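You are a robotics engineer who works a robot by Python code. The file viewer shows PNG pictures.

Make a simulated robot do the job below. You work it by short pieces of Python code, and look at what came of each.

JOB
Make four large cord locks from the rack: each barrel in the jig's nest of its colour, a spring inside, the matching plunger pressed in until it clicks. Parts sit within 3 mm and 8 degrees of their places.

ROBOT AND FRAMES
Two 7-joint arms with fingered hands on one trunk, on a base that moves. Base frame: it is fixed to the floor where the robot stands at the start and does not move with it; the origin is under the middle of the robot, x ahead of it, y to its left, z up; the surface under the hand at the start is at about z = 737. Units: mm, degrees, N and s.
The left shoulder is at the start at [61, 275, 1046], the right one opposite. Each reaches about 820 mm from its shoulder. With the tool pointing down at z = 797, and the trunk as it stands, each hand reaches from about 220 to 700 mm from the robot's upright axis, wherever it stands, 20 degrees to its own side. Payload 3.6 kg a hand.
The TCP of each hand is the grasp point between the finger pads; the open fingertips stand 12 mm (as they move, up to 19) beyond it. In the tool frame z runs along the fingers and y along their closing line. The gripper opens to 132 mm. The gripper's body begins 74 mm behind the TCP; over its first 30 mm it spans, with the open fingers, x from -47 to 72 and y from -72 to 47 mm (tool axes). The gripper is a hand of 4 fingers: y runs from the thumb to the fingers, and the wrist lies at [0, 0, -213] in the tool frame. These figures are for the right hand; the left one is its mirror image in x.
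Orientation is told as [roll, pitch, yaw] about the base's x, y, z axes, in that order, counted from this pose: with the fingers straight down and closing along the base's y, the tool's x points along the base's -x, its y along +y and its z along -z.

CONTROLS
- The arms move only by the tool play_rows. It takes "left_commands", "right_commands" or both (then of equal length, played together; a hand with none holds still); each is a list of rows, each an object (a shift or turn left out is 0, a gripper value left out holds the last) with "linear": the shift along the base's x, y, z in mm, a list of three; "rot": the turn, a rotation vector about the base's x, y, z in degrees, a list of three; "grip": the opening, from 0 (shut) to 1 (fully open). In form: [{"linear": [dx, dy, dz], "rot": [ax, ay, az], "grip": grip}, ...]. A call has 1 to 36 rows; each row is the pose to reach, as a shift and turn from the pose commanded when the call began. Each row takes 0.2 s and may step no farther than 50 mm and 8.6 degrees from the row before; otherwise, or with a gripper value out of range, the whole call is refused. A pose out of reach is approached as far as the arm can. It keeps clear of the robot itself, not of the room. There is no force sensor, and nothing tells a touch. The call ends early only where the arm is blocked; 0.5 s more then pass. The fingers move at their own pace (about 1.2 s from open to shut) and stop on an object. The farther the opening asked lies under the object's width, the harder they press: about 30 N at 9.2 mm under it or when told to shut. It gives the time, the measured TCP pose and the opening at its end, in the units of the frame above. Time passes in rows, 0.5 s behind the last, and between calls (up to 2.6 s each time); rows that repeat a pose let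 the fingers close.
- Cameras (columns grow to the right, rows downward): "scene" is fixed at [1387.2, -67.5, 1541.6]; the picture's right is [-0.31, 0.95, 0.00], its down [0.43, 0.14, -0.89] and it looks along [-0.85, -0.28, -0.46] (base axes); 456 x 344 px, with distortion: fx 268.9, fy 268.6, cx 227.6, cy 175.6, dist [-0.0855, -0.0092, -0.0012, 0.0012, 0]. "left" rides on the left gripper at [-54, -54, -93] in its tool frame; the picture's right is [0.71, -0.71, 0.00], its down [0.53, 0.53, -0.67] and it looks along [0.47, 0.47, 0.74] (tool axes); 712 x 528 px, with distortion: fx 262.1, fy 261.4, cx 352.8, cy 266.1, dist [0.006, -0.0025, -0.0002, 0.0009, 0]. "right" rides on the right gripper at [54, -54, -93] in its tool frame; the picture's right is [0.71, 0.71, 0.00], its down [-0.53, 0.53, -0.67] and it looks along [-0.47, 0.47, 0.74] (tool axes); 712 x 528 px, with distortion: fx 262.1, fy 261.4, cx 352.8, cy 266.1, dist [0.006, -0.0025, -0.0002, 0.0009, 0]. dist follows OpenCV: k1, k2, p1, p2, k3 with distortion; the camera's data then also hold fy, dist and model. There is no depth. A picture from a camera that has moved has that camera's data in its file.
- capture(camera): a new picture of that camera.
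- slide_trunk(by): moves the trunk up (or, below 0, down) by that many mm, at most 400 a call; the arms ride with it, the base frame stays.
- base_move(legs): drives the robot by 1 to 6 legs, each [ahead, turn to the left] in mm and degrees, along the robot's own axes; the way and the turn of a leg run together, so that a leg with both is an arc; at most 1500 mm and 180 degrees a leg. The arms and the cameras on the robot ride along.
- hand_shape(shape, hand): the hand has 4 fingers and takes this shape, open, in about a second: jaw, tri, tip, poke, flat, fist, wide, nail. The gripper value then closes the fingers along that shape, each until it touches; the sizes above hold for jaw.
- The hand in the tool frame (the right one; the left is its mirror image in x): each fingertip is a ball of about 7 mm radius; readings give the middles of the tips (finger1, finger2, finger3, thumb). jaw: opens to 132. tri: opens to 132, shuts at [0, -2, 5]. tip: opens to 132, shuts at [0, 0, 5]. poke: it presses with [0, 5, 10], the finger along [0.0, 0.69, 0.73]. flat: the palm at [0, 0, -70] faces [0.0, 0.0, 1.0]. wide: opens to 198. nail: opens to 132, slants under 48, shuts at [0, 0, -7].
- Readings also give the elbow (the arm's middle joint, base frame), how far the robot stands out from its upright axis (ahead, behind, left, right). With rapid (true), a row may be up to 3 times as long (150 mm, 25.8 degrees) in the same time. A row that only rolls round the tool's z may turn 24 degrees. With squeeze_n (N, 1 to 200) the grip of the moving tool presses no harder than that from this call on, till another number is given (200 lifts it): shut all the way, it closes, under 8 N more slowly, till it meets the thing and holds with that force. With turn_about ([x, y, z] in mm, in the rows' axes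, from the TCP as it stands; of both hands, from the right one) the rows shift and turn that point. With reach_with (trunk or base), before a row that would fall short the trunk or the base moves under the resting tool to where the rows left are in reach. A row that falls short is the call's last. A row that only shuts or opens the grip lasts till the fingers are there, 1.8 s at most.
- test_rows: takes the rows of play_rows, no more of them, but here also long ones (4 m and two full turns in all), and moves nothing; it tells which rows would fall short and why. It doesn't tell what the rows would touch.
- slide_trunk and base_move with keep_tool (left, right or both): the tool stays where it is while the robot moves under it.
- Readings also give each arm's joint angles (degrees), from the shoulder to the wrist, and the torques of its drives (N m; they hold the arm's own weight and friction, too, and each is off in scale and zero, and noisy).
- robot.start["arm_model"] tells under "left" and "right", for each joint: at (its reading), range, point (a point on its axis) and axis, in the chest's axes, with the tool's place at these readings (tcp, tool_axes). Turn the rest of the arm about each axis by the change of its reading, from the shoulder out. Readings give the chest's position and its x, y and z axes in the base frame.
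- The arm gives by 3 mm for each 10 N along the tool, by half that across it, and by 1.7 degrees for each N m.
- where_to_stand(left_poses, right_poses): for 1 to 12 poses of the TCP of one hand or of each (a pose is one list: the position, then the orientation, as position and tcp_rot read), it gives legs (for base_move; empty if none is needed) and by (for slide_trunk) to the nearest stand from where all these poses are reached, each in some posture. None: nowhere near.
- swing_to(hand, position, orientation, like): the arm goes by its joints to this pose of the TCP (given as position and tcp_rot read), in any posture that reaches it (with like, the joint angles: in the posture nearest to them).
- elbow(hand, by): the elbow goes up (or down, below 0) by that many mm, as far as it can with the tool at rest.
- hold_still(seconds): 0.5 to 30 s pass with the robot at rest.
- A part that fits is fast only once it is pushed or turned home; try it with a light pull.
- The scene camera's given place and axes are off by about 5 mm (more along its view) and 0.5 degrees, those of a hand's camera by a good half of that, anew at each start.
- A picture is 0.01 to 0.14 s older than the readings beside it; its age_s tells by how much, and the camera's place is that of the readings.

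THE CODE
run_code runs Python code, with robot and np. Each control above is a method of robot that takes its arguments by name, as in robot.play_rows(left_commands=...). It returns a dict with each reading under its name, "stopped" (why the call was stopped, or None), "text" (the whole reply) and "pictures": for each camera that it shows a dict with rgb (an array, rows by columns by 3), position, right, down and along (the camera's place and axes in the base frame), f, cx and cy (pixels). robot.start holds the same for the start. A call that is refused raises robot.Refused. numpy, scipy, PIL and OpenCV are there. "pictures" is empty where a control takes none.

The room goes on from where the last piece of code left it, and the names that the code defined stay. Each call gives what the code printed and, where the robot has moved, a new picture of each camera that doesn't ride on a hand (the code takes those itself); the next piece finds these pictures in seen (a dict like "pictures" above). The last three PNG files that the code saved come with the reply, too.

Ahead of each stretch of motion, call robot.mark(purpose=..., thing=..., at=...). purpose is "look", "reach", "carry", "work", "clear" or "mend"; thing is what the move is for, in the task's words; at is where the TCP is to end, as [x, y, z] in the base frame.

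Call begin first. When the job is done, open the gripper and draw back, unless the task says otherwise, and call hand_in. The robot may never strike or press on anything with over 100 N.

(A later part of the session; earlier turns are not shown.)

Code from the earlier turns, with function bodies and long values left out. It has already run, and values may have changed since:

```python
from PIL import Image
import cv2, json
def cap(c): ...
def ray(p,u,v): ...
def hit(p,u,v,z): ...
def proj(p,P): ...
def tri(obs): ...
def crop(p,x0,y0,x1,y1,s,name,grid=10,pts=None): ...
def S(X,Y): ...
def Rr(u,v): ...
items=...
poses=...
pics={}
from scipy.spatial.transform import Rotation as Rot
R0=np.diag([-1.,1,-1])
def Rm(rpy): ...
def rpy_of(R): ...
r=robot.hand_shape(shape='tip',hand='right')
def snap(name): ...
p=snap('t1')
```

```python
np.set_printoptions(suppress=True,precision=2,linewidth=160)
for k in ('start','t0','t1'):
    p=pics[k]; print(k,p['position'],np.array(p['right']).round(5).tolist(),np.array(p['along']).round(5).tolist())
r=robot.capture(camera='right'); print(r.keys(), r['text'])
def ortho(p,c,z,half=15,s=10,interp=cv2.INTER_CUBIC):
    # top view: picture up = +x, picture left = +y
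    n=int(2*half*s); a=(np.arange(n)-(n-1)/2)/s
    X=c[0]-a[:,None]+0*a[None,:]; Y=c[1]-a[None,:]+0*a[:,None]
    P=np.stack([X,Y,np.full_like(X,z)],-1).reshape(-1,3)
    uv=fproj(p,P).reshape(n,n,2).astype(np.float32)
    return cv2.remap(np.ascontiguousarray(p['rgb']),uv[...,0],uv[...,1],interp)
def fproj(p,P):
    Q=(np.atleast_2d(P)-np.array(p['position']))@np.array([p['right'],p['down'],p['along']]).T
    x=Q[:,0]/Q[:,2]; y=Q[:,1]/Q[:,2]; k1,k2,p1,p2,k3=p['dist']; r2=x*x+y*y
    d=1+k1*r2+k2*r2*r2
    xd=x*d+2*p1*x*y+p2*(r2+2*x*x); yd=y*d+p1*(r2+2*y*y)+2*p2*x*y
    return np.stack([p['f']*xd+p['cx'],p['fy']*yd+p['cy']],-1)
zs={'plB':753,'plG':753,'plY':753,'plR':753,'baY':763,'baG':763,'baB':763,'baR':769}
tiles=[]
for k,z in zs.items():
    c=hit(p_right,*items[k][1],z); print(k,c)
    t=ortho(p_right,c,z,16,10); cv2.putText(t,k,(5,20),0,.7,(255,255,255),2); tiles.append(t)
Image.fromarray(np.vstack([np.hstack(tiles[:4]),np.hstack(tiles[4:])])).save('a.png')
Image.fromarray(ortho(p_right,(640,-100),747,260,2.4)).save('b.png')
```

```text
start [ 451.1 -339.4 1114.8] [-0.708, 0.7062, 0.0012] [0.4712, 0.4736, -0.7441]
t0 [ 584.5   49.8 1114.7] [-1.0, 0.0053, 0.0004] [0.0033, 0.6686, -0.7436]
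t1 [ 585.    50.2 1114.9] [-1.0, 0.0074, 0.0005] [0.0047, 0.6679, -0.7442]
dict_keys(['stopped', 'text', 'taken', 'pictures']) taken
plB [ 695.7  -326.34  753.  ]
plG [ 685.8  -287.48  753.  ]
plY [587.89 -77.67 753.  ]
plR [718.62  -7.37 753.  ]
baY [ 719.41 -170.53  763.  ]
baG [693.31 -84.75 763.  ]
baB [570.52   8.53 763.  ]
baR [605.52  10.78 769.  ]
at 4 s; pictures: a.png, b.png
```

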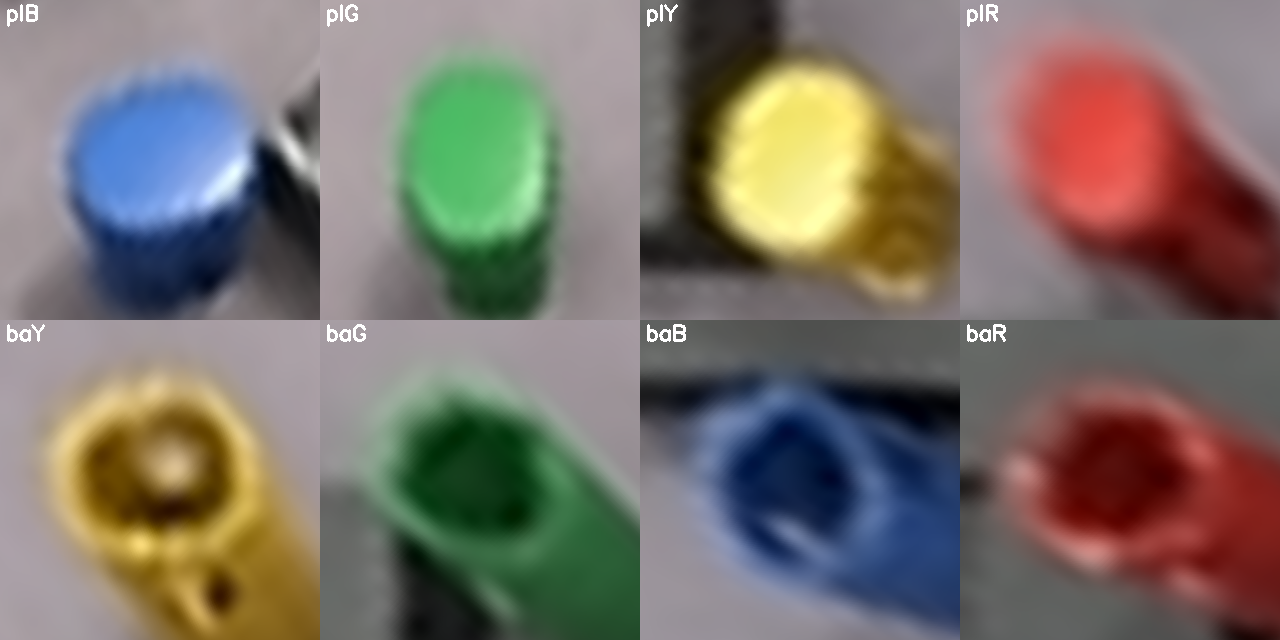

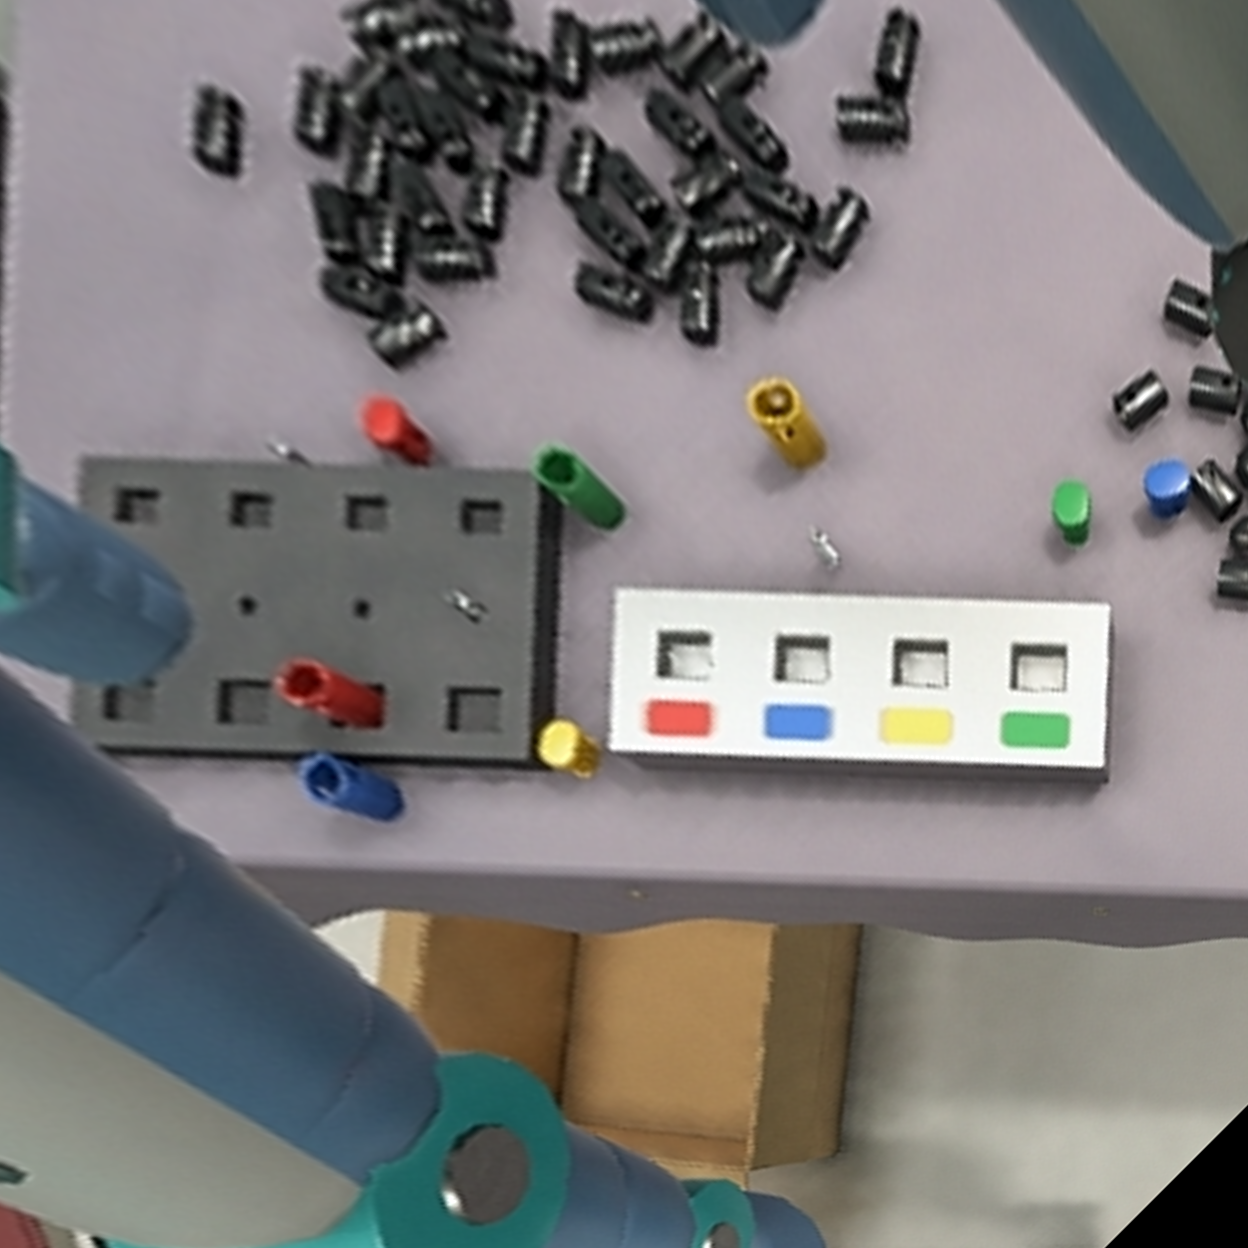

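```python
s42,c42=np.sin(np.radians(42)),np.cos(np.radians(42)); q=np.sqrt(.5)
CAM_T=np.array([54.,-54,-93]); CAM_R=np.array([[q,q,0],[-c42*q,c42*q,-s42],[-s42*q,s42*q,c42]]).T  # columns: cam axes in tool
def tool_of(p):
    Rc=np.array([p['right'],p['down'],p['along']]).T
    U,_,V=np.linalg.svd(Rc); Rc=U@V
    R=Rc@CAM_R.T; return np.array(p['position'])-R@CAM_T,R
st={'p':None,'R':None,'g':1.0,'last':None}
st['p'],st['R']=tool_of(pics['t1']); st['R']=Rm([0,0.1,44.75])
print(st['p'])
log=[]
def rows_for(poses,grips):
    rows=[]
    for (p,R),g in zip(poses,grips):
        rows.append({'linear':[float(x) for x in p-st['p']],'rot':[float(x) for x in Rot.from_matrix(R@st['R'].T).as_rotvec(degrees=True)],'grip':float(np.clip(g,0,1))})
    return rows
def play(poses,grips,quiet=False,**kw):
    rows=rows_for(poses,grips)
    r=robot.play_rows(right_commands=rows,**kw)
    st['p'],st['R']=np.array(poses[-1][0],float),poses[-1][1]; st['g']=grips[-1]; st['last']=r
    log.append((st['p'].copy(),st['R'].copy(),r['right_position'],r['right_tcp_rot'],r['right_gripper_width']))
    if not quiet:
        print('t',r['t'],'n',len(rows),'stopped',r['stopped'],'| cmd',st['p'],rpy_of(st['R']),'| read',r['right_position'],r['right_tcp_rot'],'w',r['right_gripper_width'])
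        print('   tips',r['right_fingertips'],'q',r['right_joint angles'],'tq',r['right_joint torques'])
        extra=[l for l in r['text'].split('\n') if not l.startswith(('t:','left_','right_','trunk','robot x','stands','chest'))]
        if extra: print('   ',extra)
    return r
def plan(wps,rpy=None,grip=None,vmax=42,acc=14,wmax=7.5,blend=25,gspan=(0,1),rspan=(0,1),vend=None):
    # polyline with rounded corners, smooth speed profile; one row = 0.2 s
    P=[st['p']]+[np.array(w,float) for w in wps]
    pts=[P[0]]
    for i in range(1,len(P)-1):
        a,b,c=P[i-1],P[i],P[i+1]
        la,lc=np.linalg.norm(b-a),np.linalg.norm(c-b)
        bl=blend[i-1] if hasattr(blend,'__len__') else blend
        d=min(bl,la*(0.5 if i>1 else 0.9),lc*(0.5 if i<len(P)-2 else 0.9))
        s,e=b+(a-b)/la*d,b+(c-b)/lc*d
        for t in np.linspace(0,1,15): pts.append((1-t)**2*s+2*t*(1-t)*b+t*t*e)
    pts.append(P[-1]); pts=np.array(pts)
    sl=np.r_[0,np.cumsum(np.linalg.norm(np.diff(pts,axis=0),axis=1))]; L=sl[-1]
    R1=st['R'] if rpy is None else Rm(rpy)
    rv=Rot.from_matrix(R1@st['R'].T).as_rotvec(degrees=True)
    if rpy is not None and abs(rpy[2]-rpy_of(st['R'])[2])>180 and False: pass
    g0=st['g']; g1=g0 if grip is None else grip
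    for n in range(1,200):
        k=np.arange(n)+.5
        v=np.minimum(np.minimum(k*acc,(n-k)*(vend or acc)),vmax)
        if v.sum()<L: continue
        u=np.cumsum(v)/v.sum()
        tt=(np.arange(n)+1)/n
        w=np.clip((tt-rspan[0])/(rspan[1]-rspan[0]),0,1); w=0.5*w+0.5*w*w*(3-2*w)
        if np.max(np.diff(np.r_[0,w]))*np.linalg.norm(rv)<=wmax+1e-9: break
    poses=[(np.array([np.interp(x*L,sl,pts[:,j]) for j in range(3)]),Rot.from_rotvec(rv*y,degrees=True).as_matrix()@st['R']) for x,y in zip(u,w)]
    gs=[g0+(g1-g0)*np.clip((t-gspan[0])/(gspan[1]-gspan[0]),0,1) for t in tt]
    return poses,gs
def test(poses,gs):
    r=robot.test_rows(right_commands=rows_for(poses,gs)); return r['text']
def snap(name):
    p=dict(robot.capture(camera='right')['pictures']['right']); p['cmd']=(st['p'].copy(),st['R'].copy()); p['last']={k:v for k,v in (st['last'] or {}).items() if k.startswith('right_')}
    pics[name]=p; t,R=tool_of(p); print(name,'tool from cam',t,rpy_of(R)); return p
def big(p,name='r.png'): Image.fromarray(p['rgb']).resize((1424,1056),Image.LANCZOS).save(name)
ps,gs=plan([[604,10,835]],[0,0,88],grip=40/132)
print(len(ps),test(ps,gs))
```

```text
[ 585.52  126.41 1021.78]
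9 every row is in reach
right fingertips at the last pose, as now bent (base frame): [[600.0, -86.0, 847.0], [531.0, 12.0, 833.0], [606.0, 104.0, 847.0], [676.0, 6.0, 833.0]]
at 4 s; pictures: scene
```

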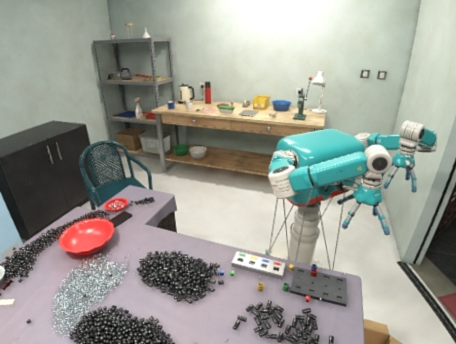

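```python
robot.mark(purpose="reach",thing="red barrel",at=[604,10,835])
r=play(ps,gs)
p=snap('a1'); big(p)
```

```text
t 6.8 n 9 stopped None | cmd [604.  10. 835.] [ 0.  0. 88.] | read [602.8, 8.9, 837.4] [-0.2, 0.0, 87.9] w 39.8
   tips [[95.9, -0.6, -10.8], [0.4, 25.7, 5.3], [-93.3, -0.6, -5.7], [-0.1, -26.8, 4.7]] q [70.8, 84.8, -62.0, 111.5, 95.6, -86.4, -89.8] tq [8.81, 5.91, 5.83, -0.18, 0.08, -0.08, 0.01]
    ["right joints allow a turn about the tool's z of: [260.0, -80.0]"]
a1 tool from cam [602.6    8.23 836.46] [-0.29  0.07 87.87]
at 7 s; pictures: scene, r.png
```

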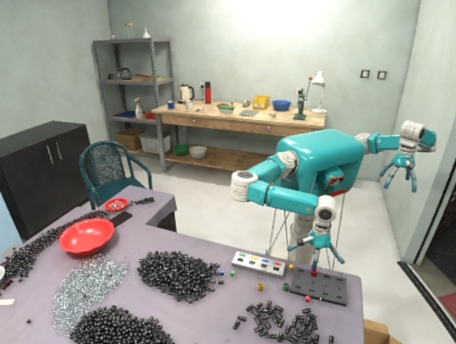

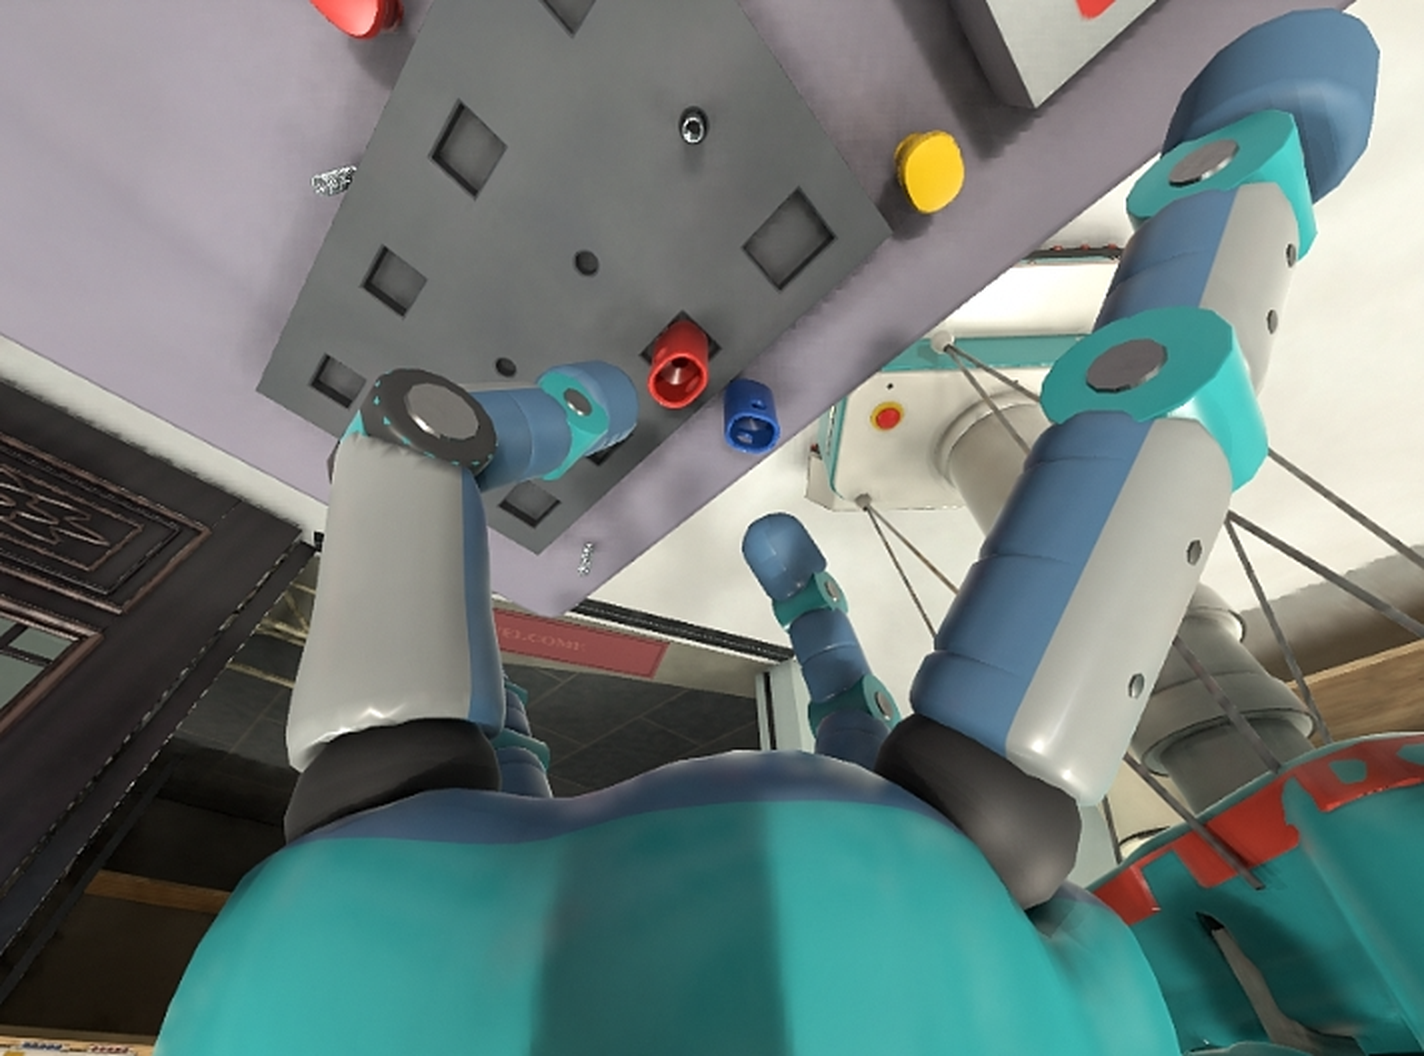

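```python
crop(pics['a1'],305,145,405,235,12,'a.png')
crop(pics['a1'],200,30,450,160,6,'b.png')
crop(pics['t1'],210,0,380,130,8,'c.png')
```

```text
at 7 s; pictures: a.png, b.png, c.png
```

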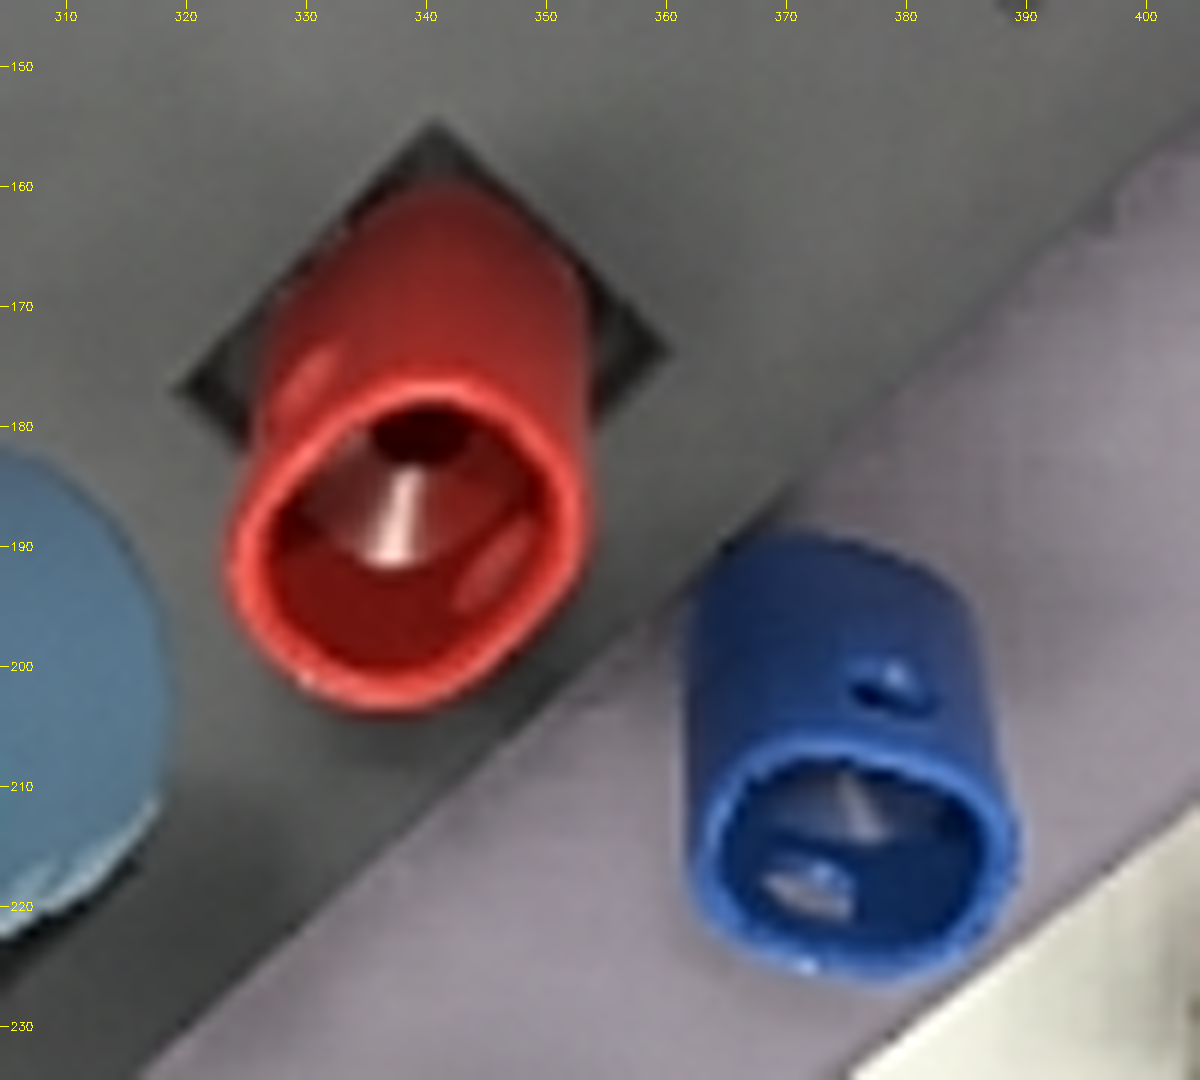

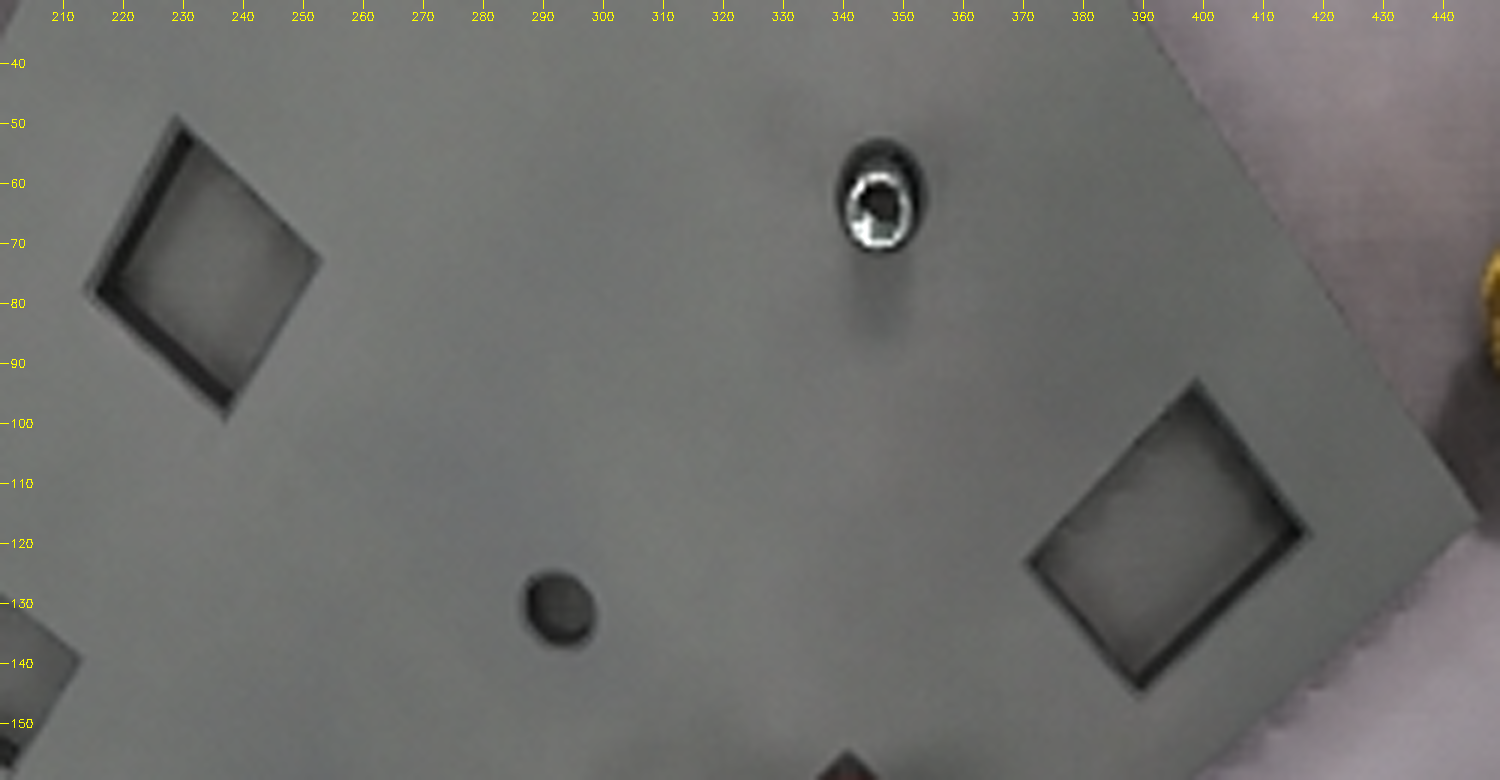

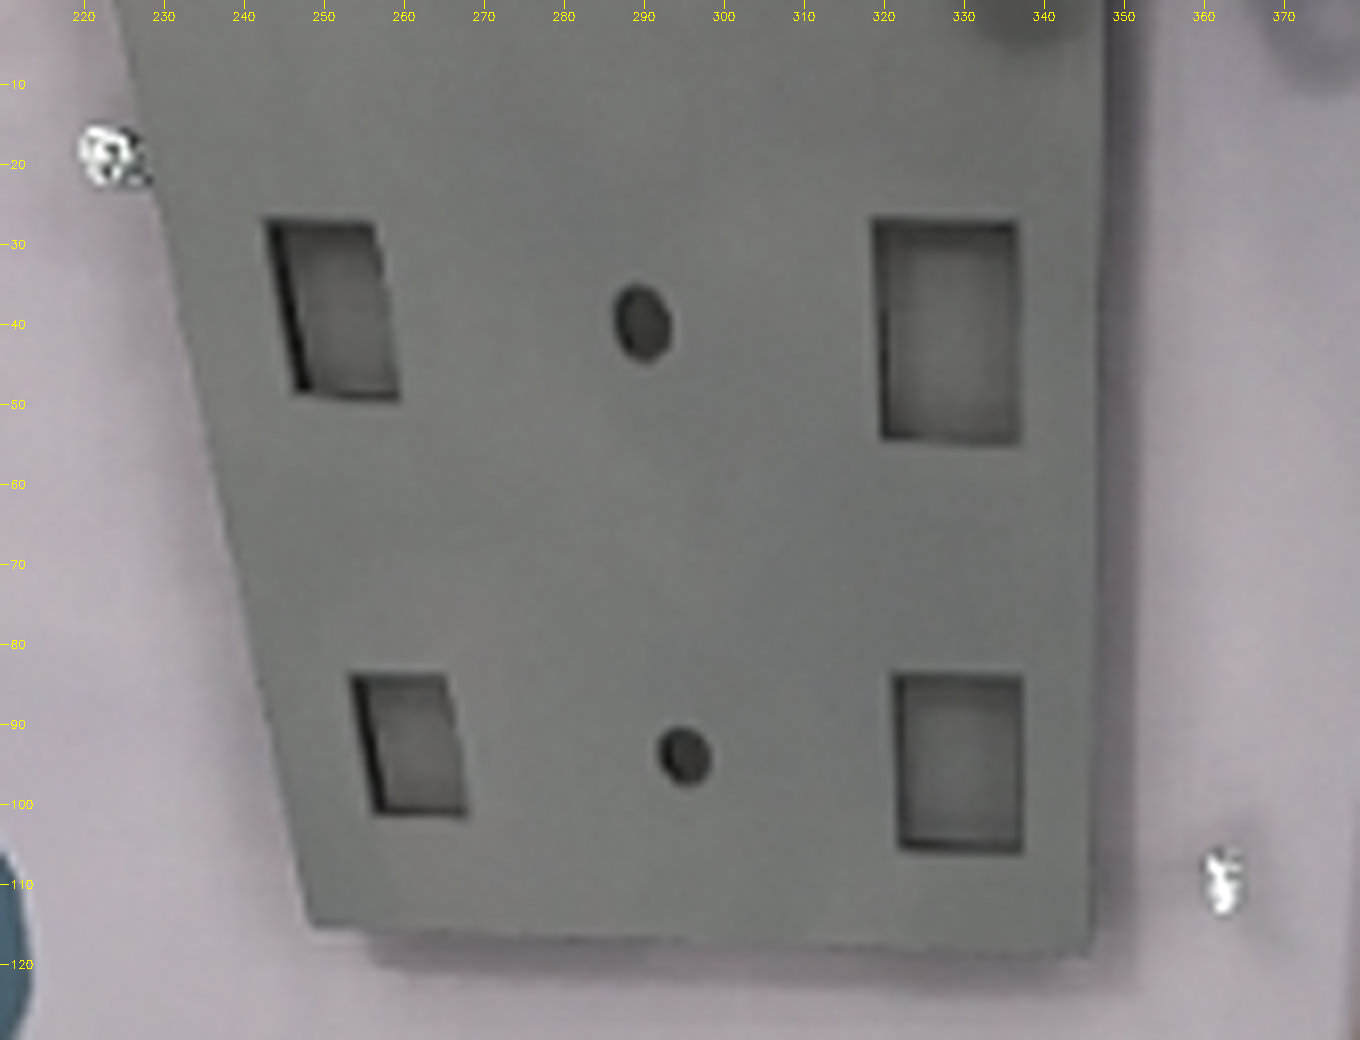

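```python
crop(pics['a1'],120,110,310,290,7,'a.png')
crop(pics['a1'],140,0,320,110,8,'b.png')
crop(pics['a1'],430,0,580,120,9,'c.png')
```

```text
at 7 s; pictures: a.png, b.png, c.png
```

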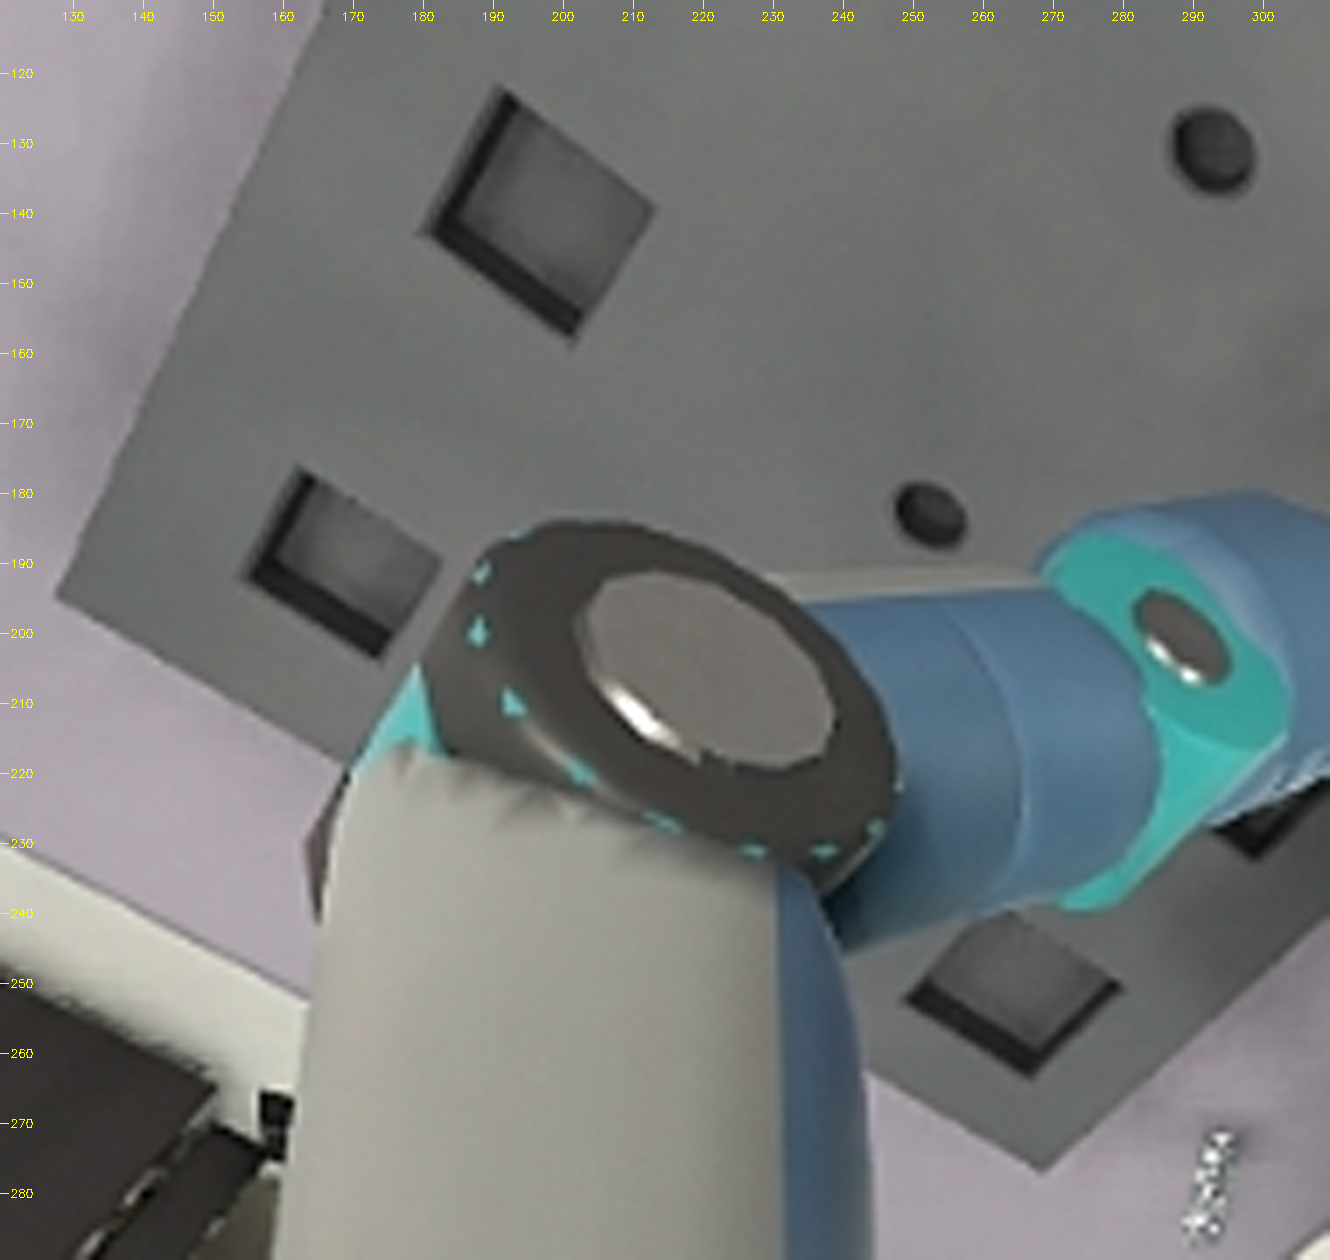

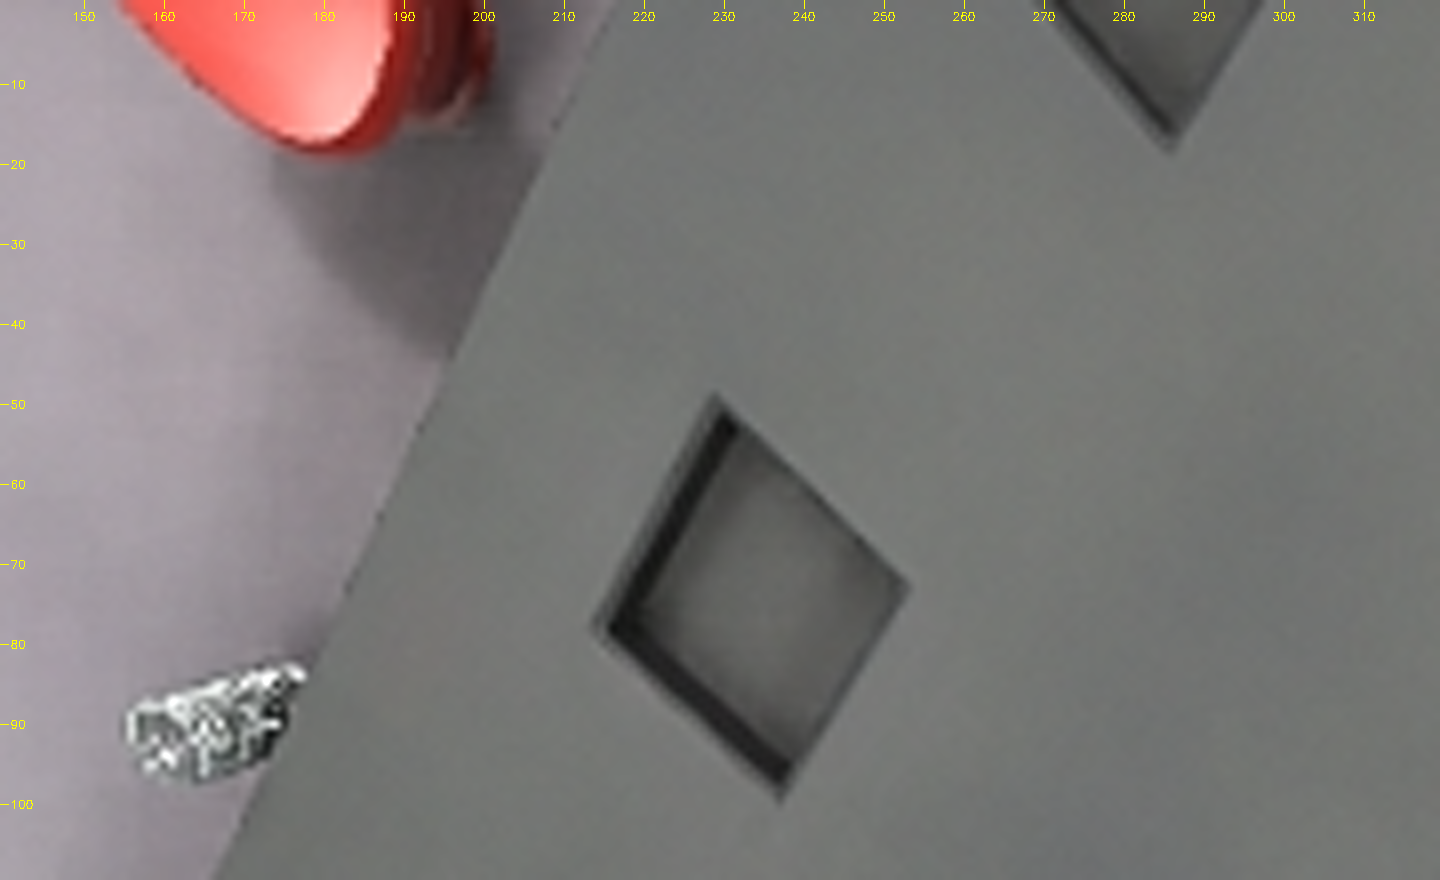

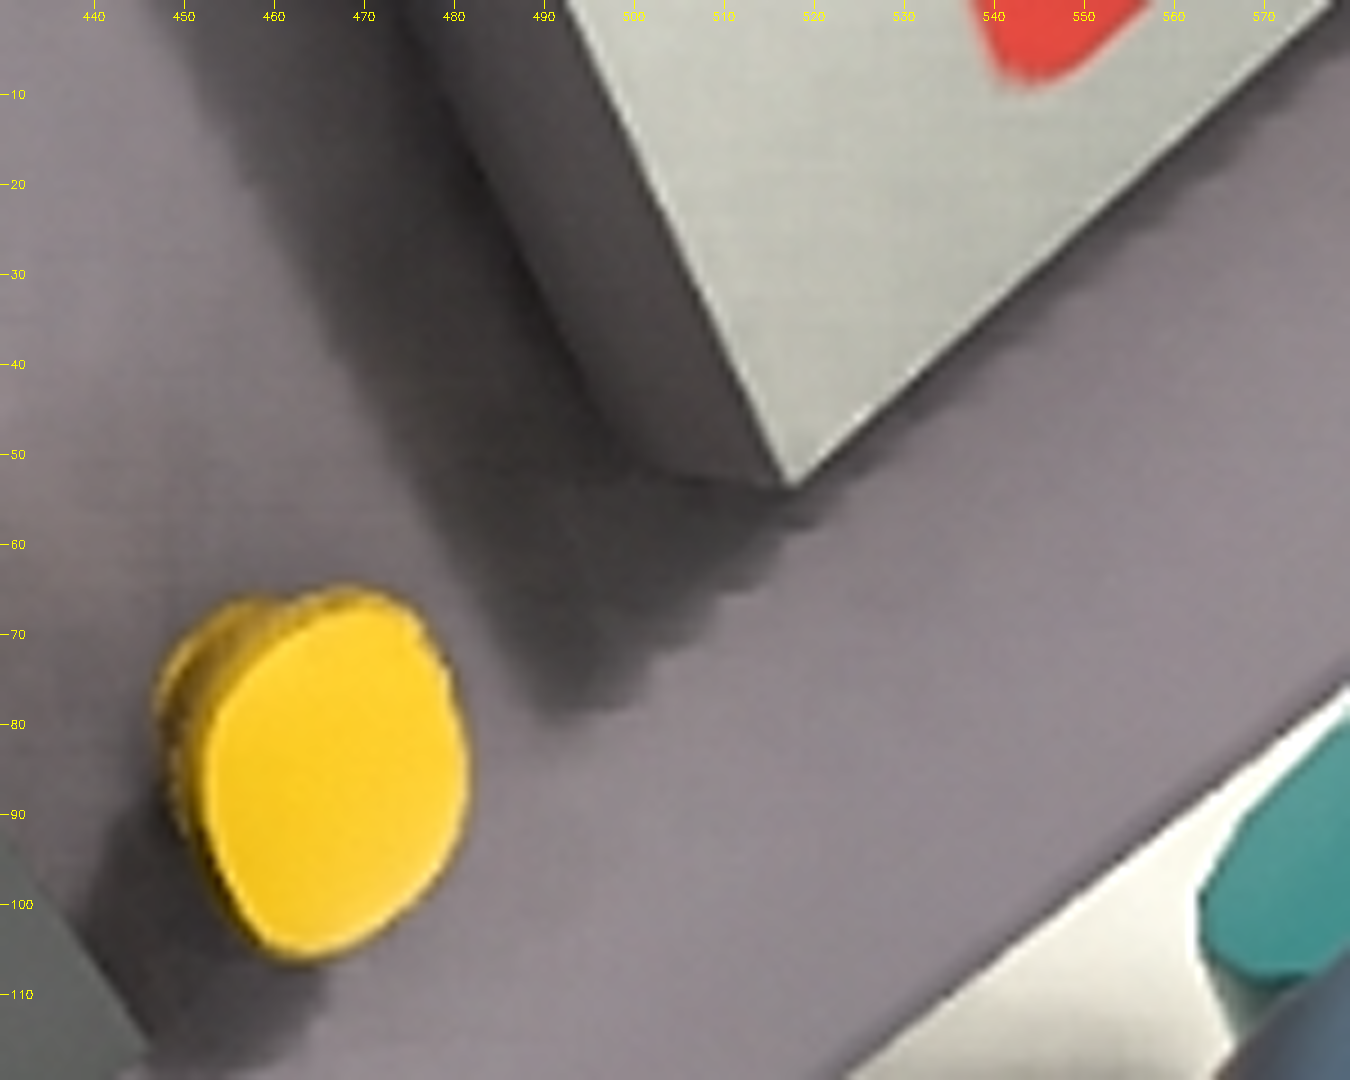

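```python
from scipy.optimize import least_squares
OBS={}
def addobs(pic,txt):
    L=OBS.setdefault(pic,[])
    for tok in txt.replace('\n',';').split(';'):
        w=tok.split()
        if w: L.append((w[0],float(w[1]),float(w[2])))
addobs('t1','''P2pm 242 26.3;P2mm 256.3 27;P2mp 259.7 50;P2pp 245.8 49.3;P3pm 252.6 83.5;P3mm 265.3 83.7;P3mp 268.2 101.8;P3pp 255.5 101.5
B2pm 318.2 26.2;B2mm 337 26.6;B2mp 337.3 55.2;B2pp 319.2 54.8;B3pm 320.7 83.5;B3mm 337.6 83.7;B3mp 337.6 106.4;B3pp 321.6 106;S2 289.8 39.8;S3 295 94;Kpp 248.3 115.4;Kmp 346 119''')
addobs('a1','''P2pm 190.7 121.3;P2mm 213.4 139.3;P2mp 201.3 159.5;P2pp 179 142.8;P3pm 162 175.7;P3mm 183 189.6;P3mp 173.8 204.3;P3pp 153.5 192
S2 252.5 183.1;B3pp 248.6 252.3;B3mp 266.5 263.7;B3mm 280.3 250.5;B2mp 298.8 232.6;Kpp 127.3 194.8;Kmp 268.5 277;P0mp 286 19;Jmp 517.6 53.8
B0pm 398.8 92.3;B0mm 417.6 118.3;B0mp 389.6 145.3;B0pp 369.8 123.3;B1pm 340.8 154.2;B1mm 360.6 173.8;B1pp 318.7 177;P1pm 229 48.5;P1mm 253.3 73;P1mp 237 100;P1pp 213.2 77.7;S1 292.8 131;S0 346.3 62;Kmm 446 116''')
addobs('start','''B0pm 401.2 262;B0pp 408.5 268.5;B0mp 416.2 263;B0mm 409.3 256.5;B1pm 416 275.8;B1mp 430.3 276.8;B2pp 435 293;B2mp 442.5 288.6;B3pp 448.7 303;B3mp 454 299.6
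P0pm 370 282.7;P0pp 375.6 287;P0mp 380.3 283.2;P1pm 385 294.5;P1pp 390 298.3;P1mp 394.8 295;P2pm 399 305.3;P2pp 403.5 308.8;P2mp 408.3 305.6;P3pm 411.3 315.4;P3pp 415.8 318.6;P3mp 420.5 315.7
S1 405.8 286;S2 419.2 297.3;Kmm 410.5 250;Kpm 361.3 281;Kpp 415 323.3;Jmm 305.3 150;Jmp 396.7 240.3;Jpp 367.3 260.3;Jpm 275.3 182.2
N0mm 300.4 174;N0mp 312.5 185.2;N0pp 304 193.3;N0pm 292 182.6;N1mm 325.8 197.2;N1mp 336.2 207;N1pp 327.7 214;N1pm 317.4 205;N2mm 348 218;N2mp 357 226.3;N2pp 348.8 232.8;N2pm 339.7 224.7;N3mm 367.9 236;N3mp 376 243.4;N3pp 368 249.4;N3pm 359.8 242.3''')
M0=dict(xr=645,yr=36,tr=-2,zr=746,pr=48,aB=-40,aP=40,wBa=19,wBb=23,wPa=14,wPb=18,A0=-60,A1=60,Bh=96,
        xj=619,yj=-200,tj=-2,zj=755,pj=48,wNa=20,wNb=23,JA0=-40,JA1=25,JB=100)
MK=list(M0)
sg={'p':1,'m':-1}
def feat(M,n):
    if n[0] in 'BPSK':
        if n[0]=='K': a=M['A1'] if n[1]=='p' else M['A0']; b=sg[n[2]]*M['Bh']
        else:
            b=(int(n[1])-1.5)*M['pr']; a=0 if n[0]=='S' else M['a'+n[0]]
            if len(n)>2: a+=sg[n[2]]*M['w'+n[0]+'a']/2; b+=sg[n[3]]*M['w'+n[0]+'b']/2
        x,y,t,z=M['xr'],M['yr'],M['tr'],M['zr']
    else:
        if n[0]=='J': a=M['JA1'] if n[1]=='p' else M['JA0']; b=sg[n[2]]*M['JB']
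        else:
            b=(int(n[1])-1.5)*M['pj']; a=0
            if len(n)>2: a+=sg[n[2]]*M['wNa']/2; b+=sg[n[3]]*M['wNb']/2
        x,y,t,z=M['xj'],M['yj'],M['tj'],M['zj']
    c,s=np.cos(np.radians(t)),np.sin(np.radians(t))
    return np.array([x+c*a-s*b,y+s*a+c*b,z])
def mkcam(p,t,R,mount):
    Rc=R@Rot.from_rotvec(mount[3:],degrees=True).as_matrix()@CAM_R
    d=dict(p); d['position']=t+R@(CAM_T+mount[:3]); d['right'],d['down'],d['along']=Rc.T; d['tool']=(t,R); return d
def BA(verbose=True):
    global M,mount,cams,dpose
    names=list(OBS); T={k:tool_of(pics[k]) for k in names}
    def unpack(x):
        M=dict(zip(MK,x[:len(MK)])); mt=x[len(MK):len(MK)+6]; dp=x[len(MK)+6:].reshape(-1,6)
        cs={k:mkcam(pics[k],T[k][0]+d[:3],Rot.from_rotvec(d[3:],degrees=True).as_matrix()@T[k][1],mt) for k,d in zip(names,dp)}
        return M,mt,dp,cs
    def res(x):
        M,mt,dp,cs=unpack(x); out=[mt[:3]/2.0,mt[3:]/0.25]
        for k,d in zip(names,dp):
            f=2.5 if k=='start' else 1
            out+= [d[:3]/(0.4*f),d[3:]/0.08]
            P=np.array([feat(M,o[0]) for o in OBS[k]]); out.append(((fproj(cs[k],P)-np.array([o[1:] for o in OBS[k]]))/0.4).ravel())
        return np.concatenate(out)
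    x0=np.r_[[M0[k] for k in MK],np.zeros(6+6*len(names))]
    s=least_squares(res,x0,loss='soft_l1',f_scale=2)
    M,mount,dp,cams=unpack(s.x); dpose=dict(zip(names,dp)); sd=np.sqrt(np.diag(np.linalg.pinv(s.jac.T@s.jac)))
    if verbose:
        print({k:round(v,2) for k,v in M.items()}); print('mount',mount,'sd',sd[len(MK):len(MK)+6])
        for k in names:
            e=fproj(cams[k],np.array([feat(M,o[0]) for o in OBS[k]]))-np.array([o[1:] for o in OBS[k]])
            print(k,'dpose',dpose[k],'rms',np.sqrt((e**2).mean()).round(2),[(o[0],x.round(1)) for o,x in zip(OBS[k],e) if abs(x).max()>0.9])
BA()
for n in ['B1','S0','N0','N1','N2','N3']: print(n,feat(M,n))
```

```text
{'xr': np.float64(647.99), 'yr': np.float64(37.23), 'tr': np.float64(-2.04), 'zr': np.float64(751.71), 'pr': np.float64(48.14), 'aB': np.float64(-40.1), 'aP': np.float64(40.04), 'wBa': np.float64(18.73), 'wBb': np.float64(22.28), 'wPa': np.float64(14.5), 'wPb': np.float64(17.69), 'A0': np.float64(-60.22), 'A1': np.float64(59.84), 'Bh': np.float64(96.21), 'xj': np.float64(620.68), 'yj': np.float64(-197.99), 'tj': np.float64(-2.21), 'zj': np.float64(760.11), 'pj': np.float64(48.03), 'wNa': np.float64(18.44), 'wNb': np.float64(21.73), 'JA0': np.float64(-39.57), 'JA1': np.float64(25.99), 'JB': np.float64(100.13)}
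mount [-0.59  1.82 -0.01 -0.5  -0.13 -0.03] sd [0.93 0.95 2.   0.11 0.12 0.15]
t1 dpose [ 0.05  0.   -0.01 -0.   -0.01  0.03] rms 0.24 []
a1 dpose [-0.07 -0.03 -0.08 -0.    0.04  0.03] rms 0.25 []
start dpose [ 0.13  0.18  0.58  0.01 -0.01 -0.06] rms 0.38 [('B3pp', array([-2.2,  0.9])), ('Kpm', array([-1.3,  0.7]))]
B1 [607.06  14.6  751.71]
S0 [645.43 -34.94 751.71]
N0 [ 617.89 -269.98  760.11]
N1 [ 619.75 -221.99  760.11]
N2 [ 621.6  -173.99  760.11]
N3 [ 623.46 -126.    760.11]
at 7 s; pictures: none, as the robot has not moved
```

```python
def toolcam(mt=None):
    return mkcam(pics['a1'],np.zeros(3),np.eye(3),mount if mt is None else mt)
def ballpts(cam,c,r,n=40):
    c=np.array(c,float); d=c-cam['position']; D=np.linalg.norm(d); d/=D
    e1=np.cross(d,[0,0,1.]); e1/=np.linalg.norm(e1); e2=np.cross(d,e1); a=np.linspace(0,2*np.pi,n,endpoint=False)
    rr=r*np.sqrt(1-(r/D)**2); cc=c-d*r*r/D
    return fproj(cam,cc+rr*(np.cos(a)[:,None]*e1+np.sin(a)[:,None]*e2))
tc=toolcam()
pts=np.vstack([ballpts(tc,t,7) for t in pics['a1']['last']['right_fingertips']])
crop(pics['a1'],255,165,440,330,7,'a.png',pts=pts)
pts=np.vstack([ballpts(tc,t,7) for t in [[72.4,-0.2,5.5],[0.4,71.7,5.3],[-71.9,0,5.2],[-1,-73,5.3]]])
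crop(pics['t0'],120,70,570,380,3,'b.png',grid=20,pts=pts)
print(hit(cams['start'],307.3,145.3,740),hit(cams['start'],307.3,145.3,737),feat(M,'Jmm'))
print(hit(cams['a1'],500,52,740),hit(cams['a1'],500,52,737),feat(M,'Jmp'))
```

```text
[ 578.17 -295.51  740.  ] [ 579.18 -295.17  737.  ] [ 577.26 -296.51  760.11]
[584.91 -95.9  740.  ] [583.85 -96.68 737.  ] [585.   -96.41 760.11]
at 7 s; pictures: a.png, b.png
```

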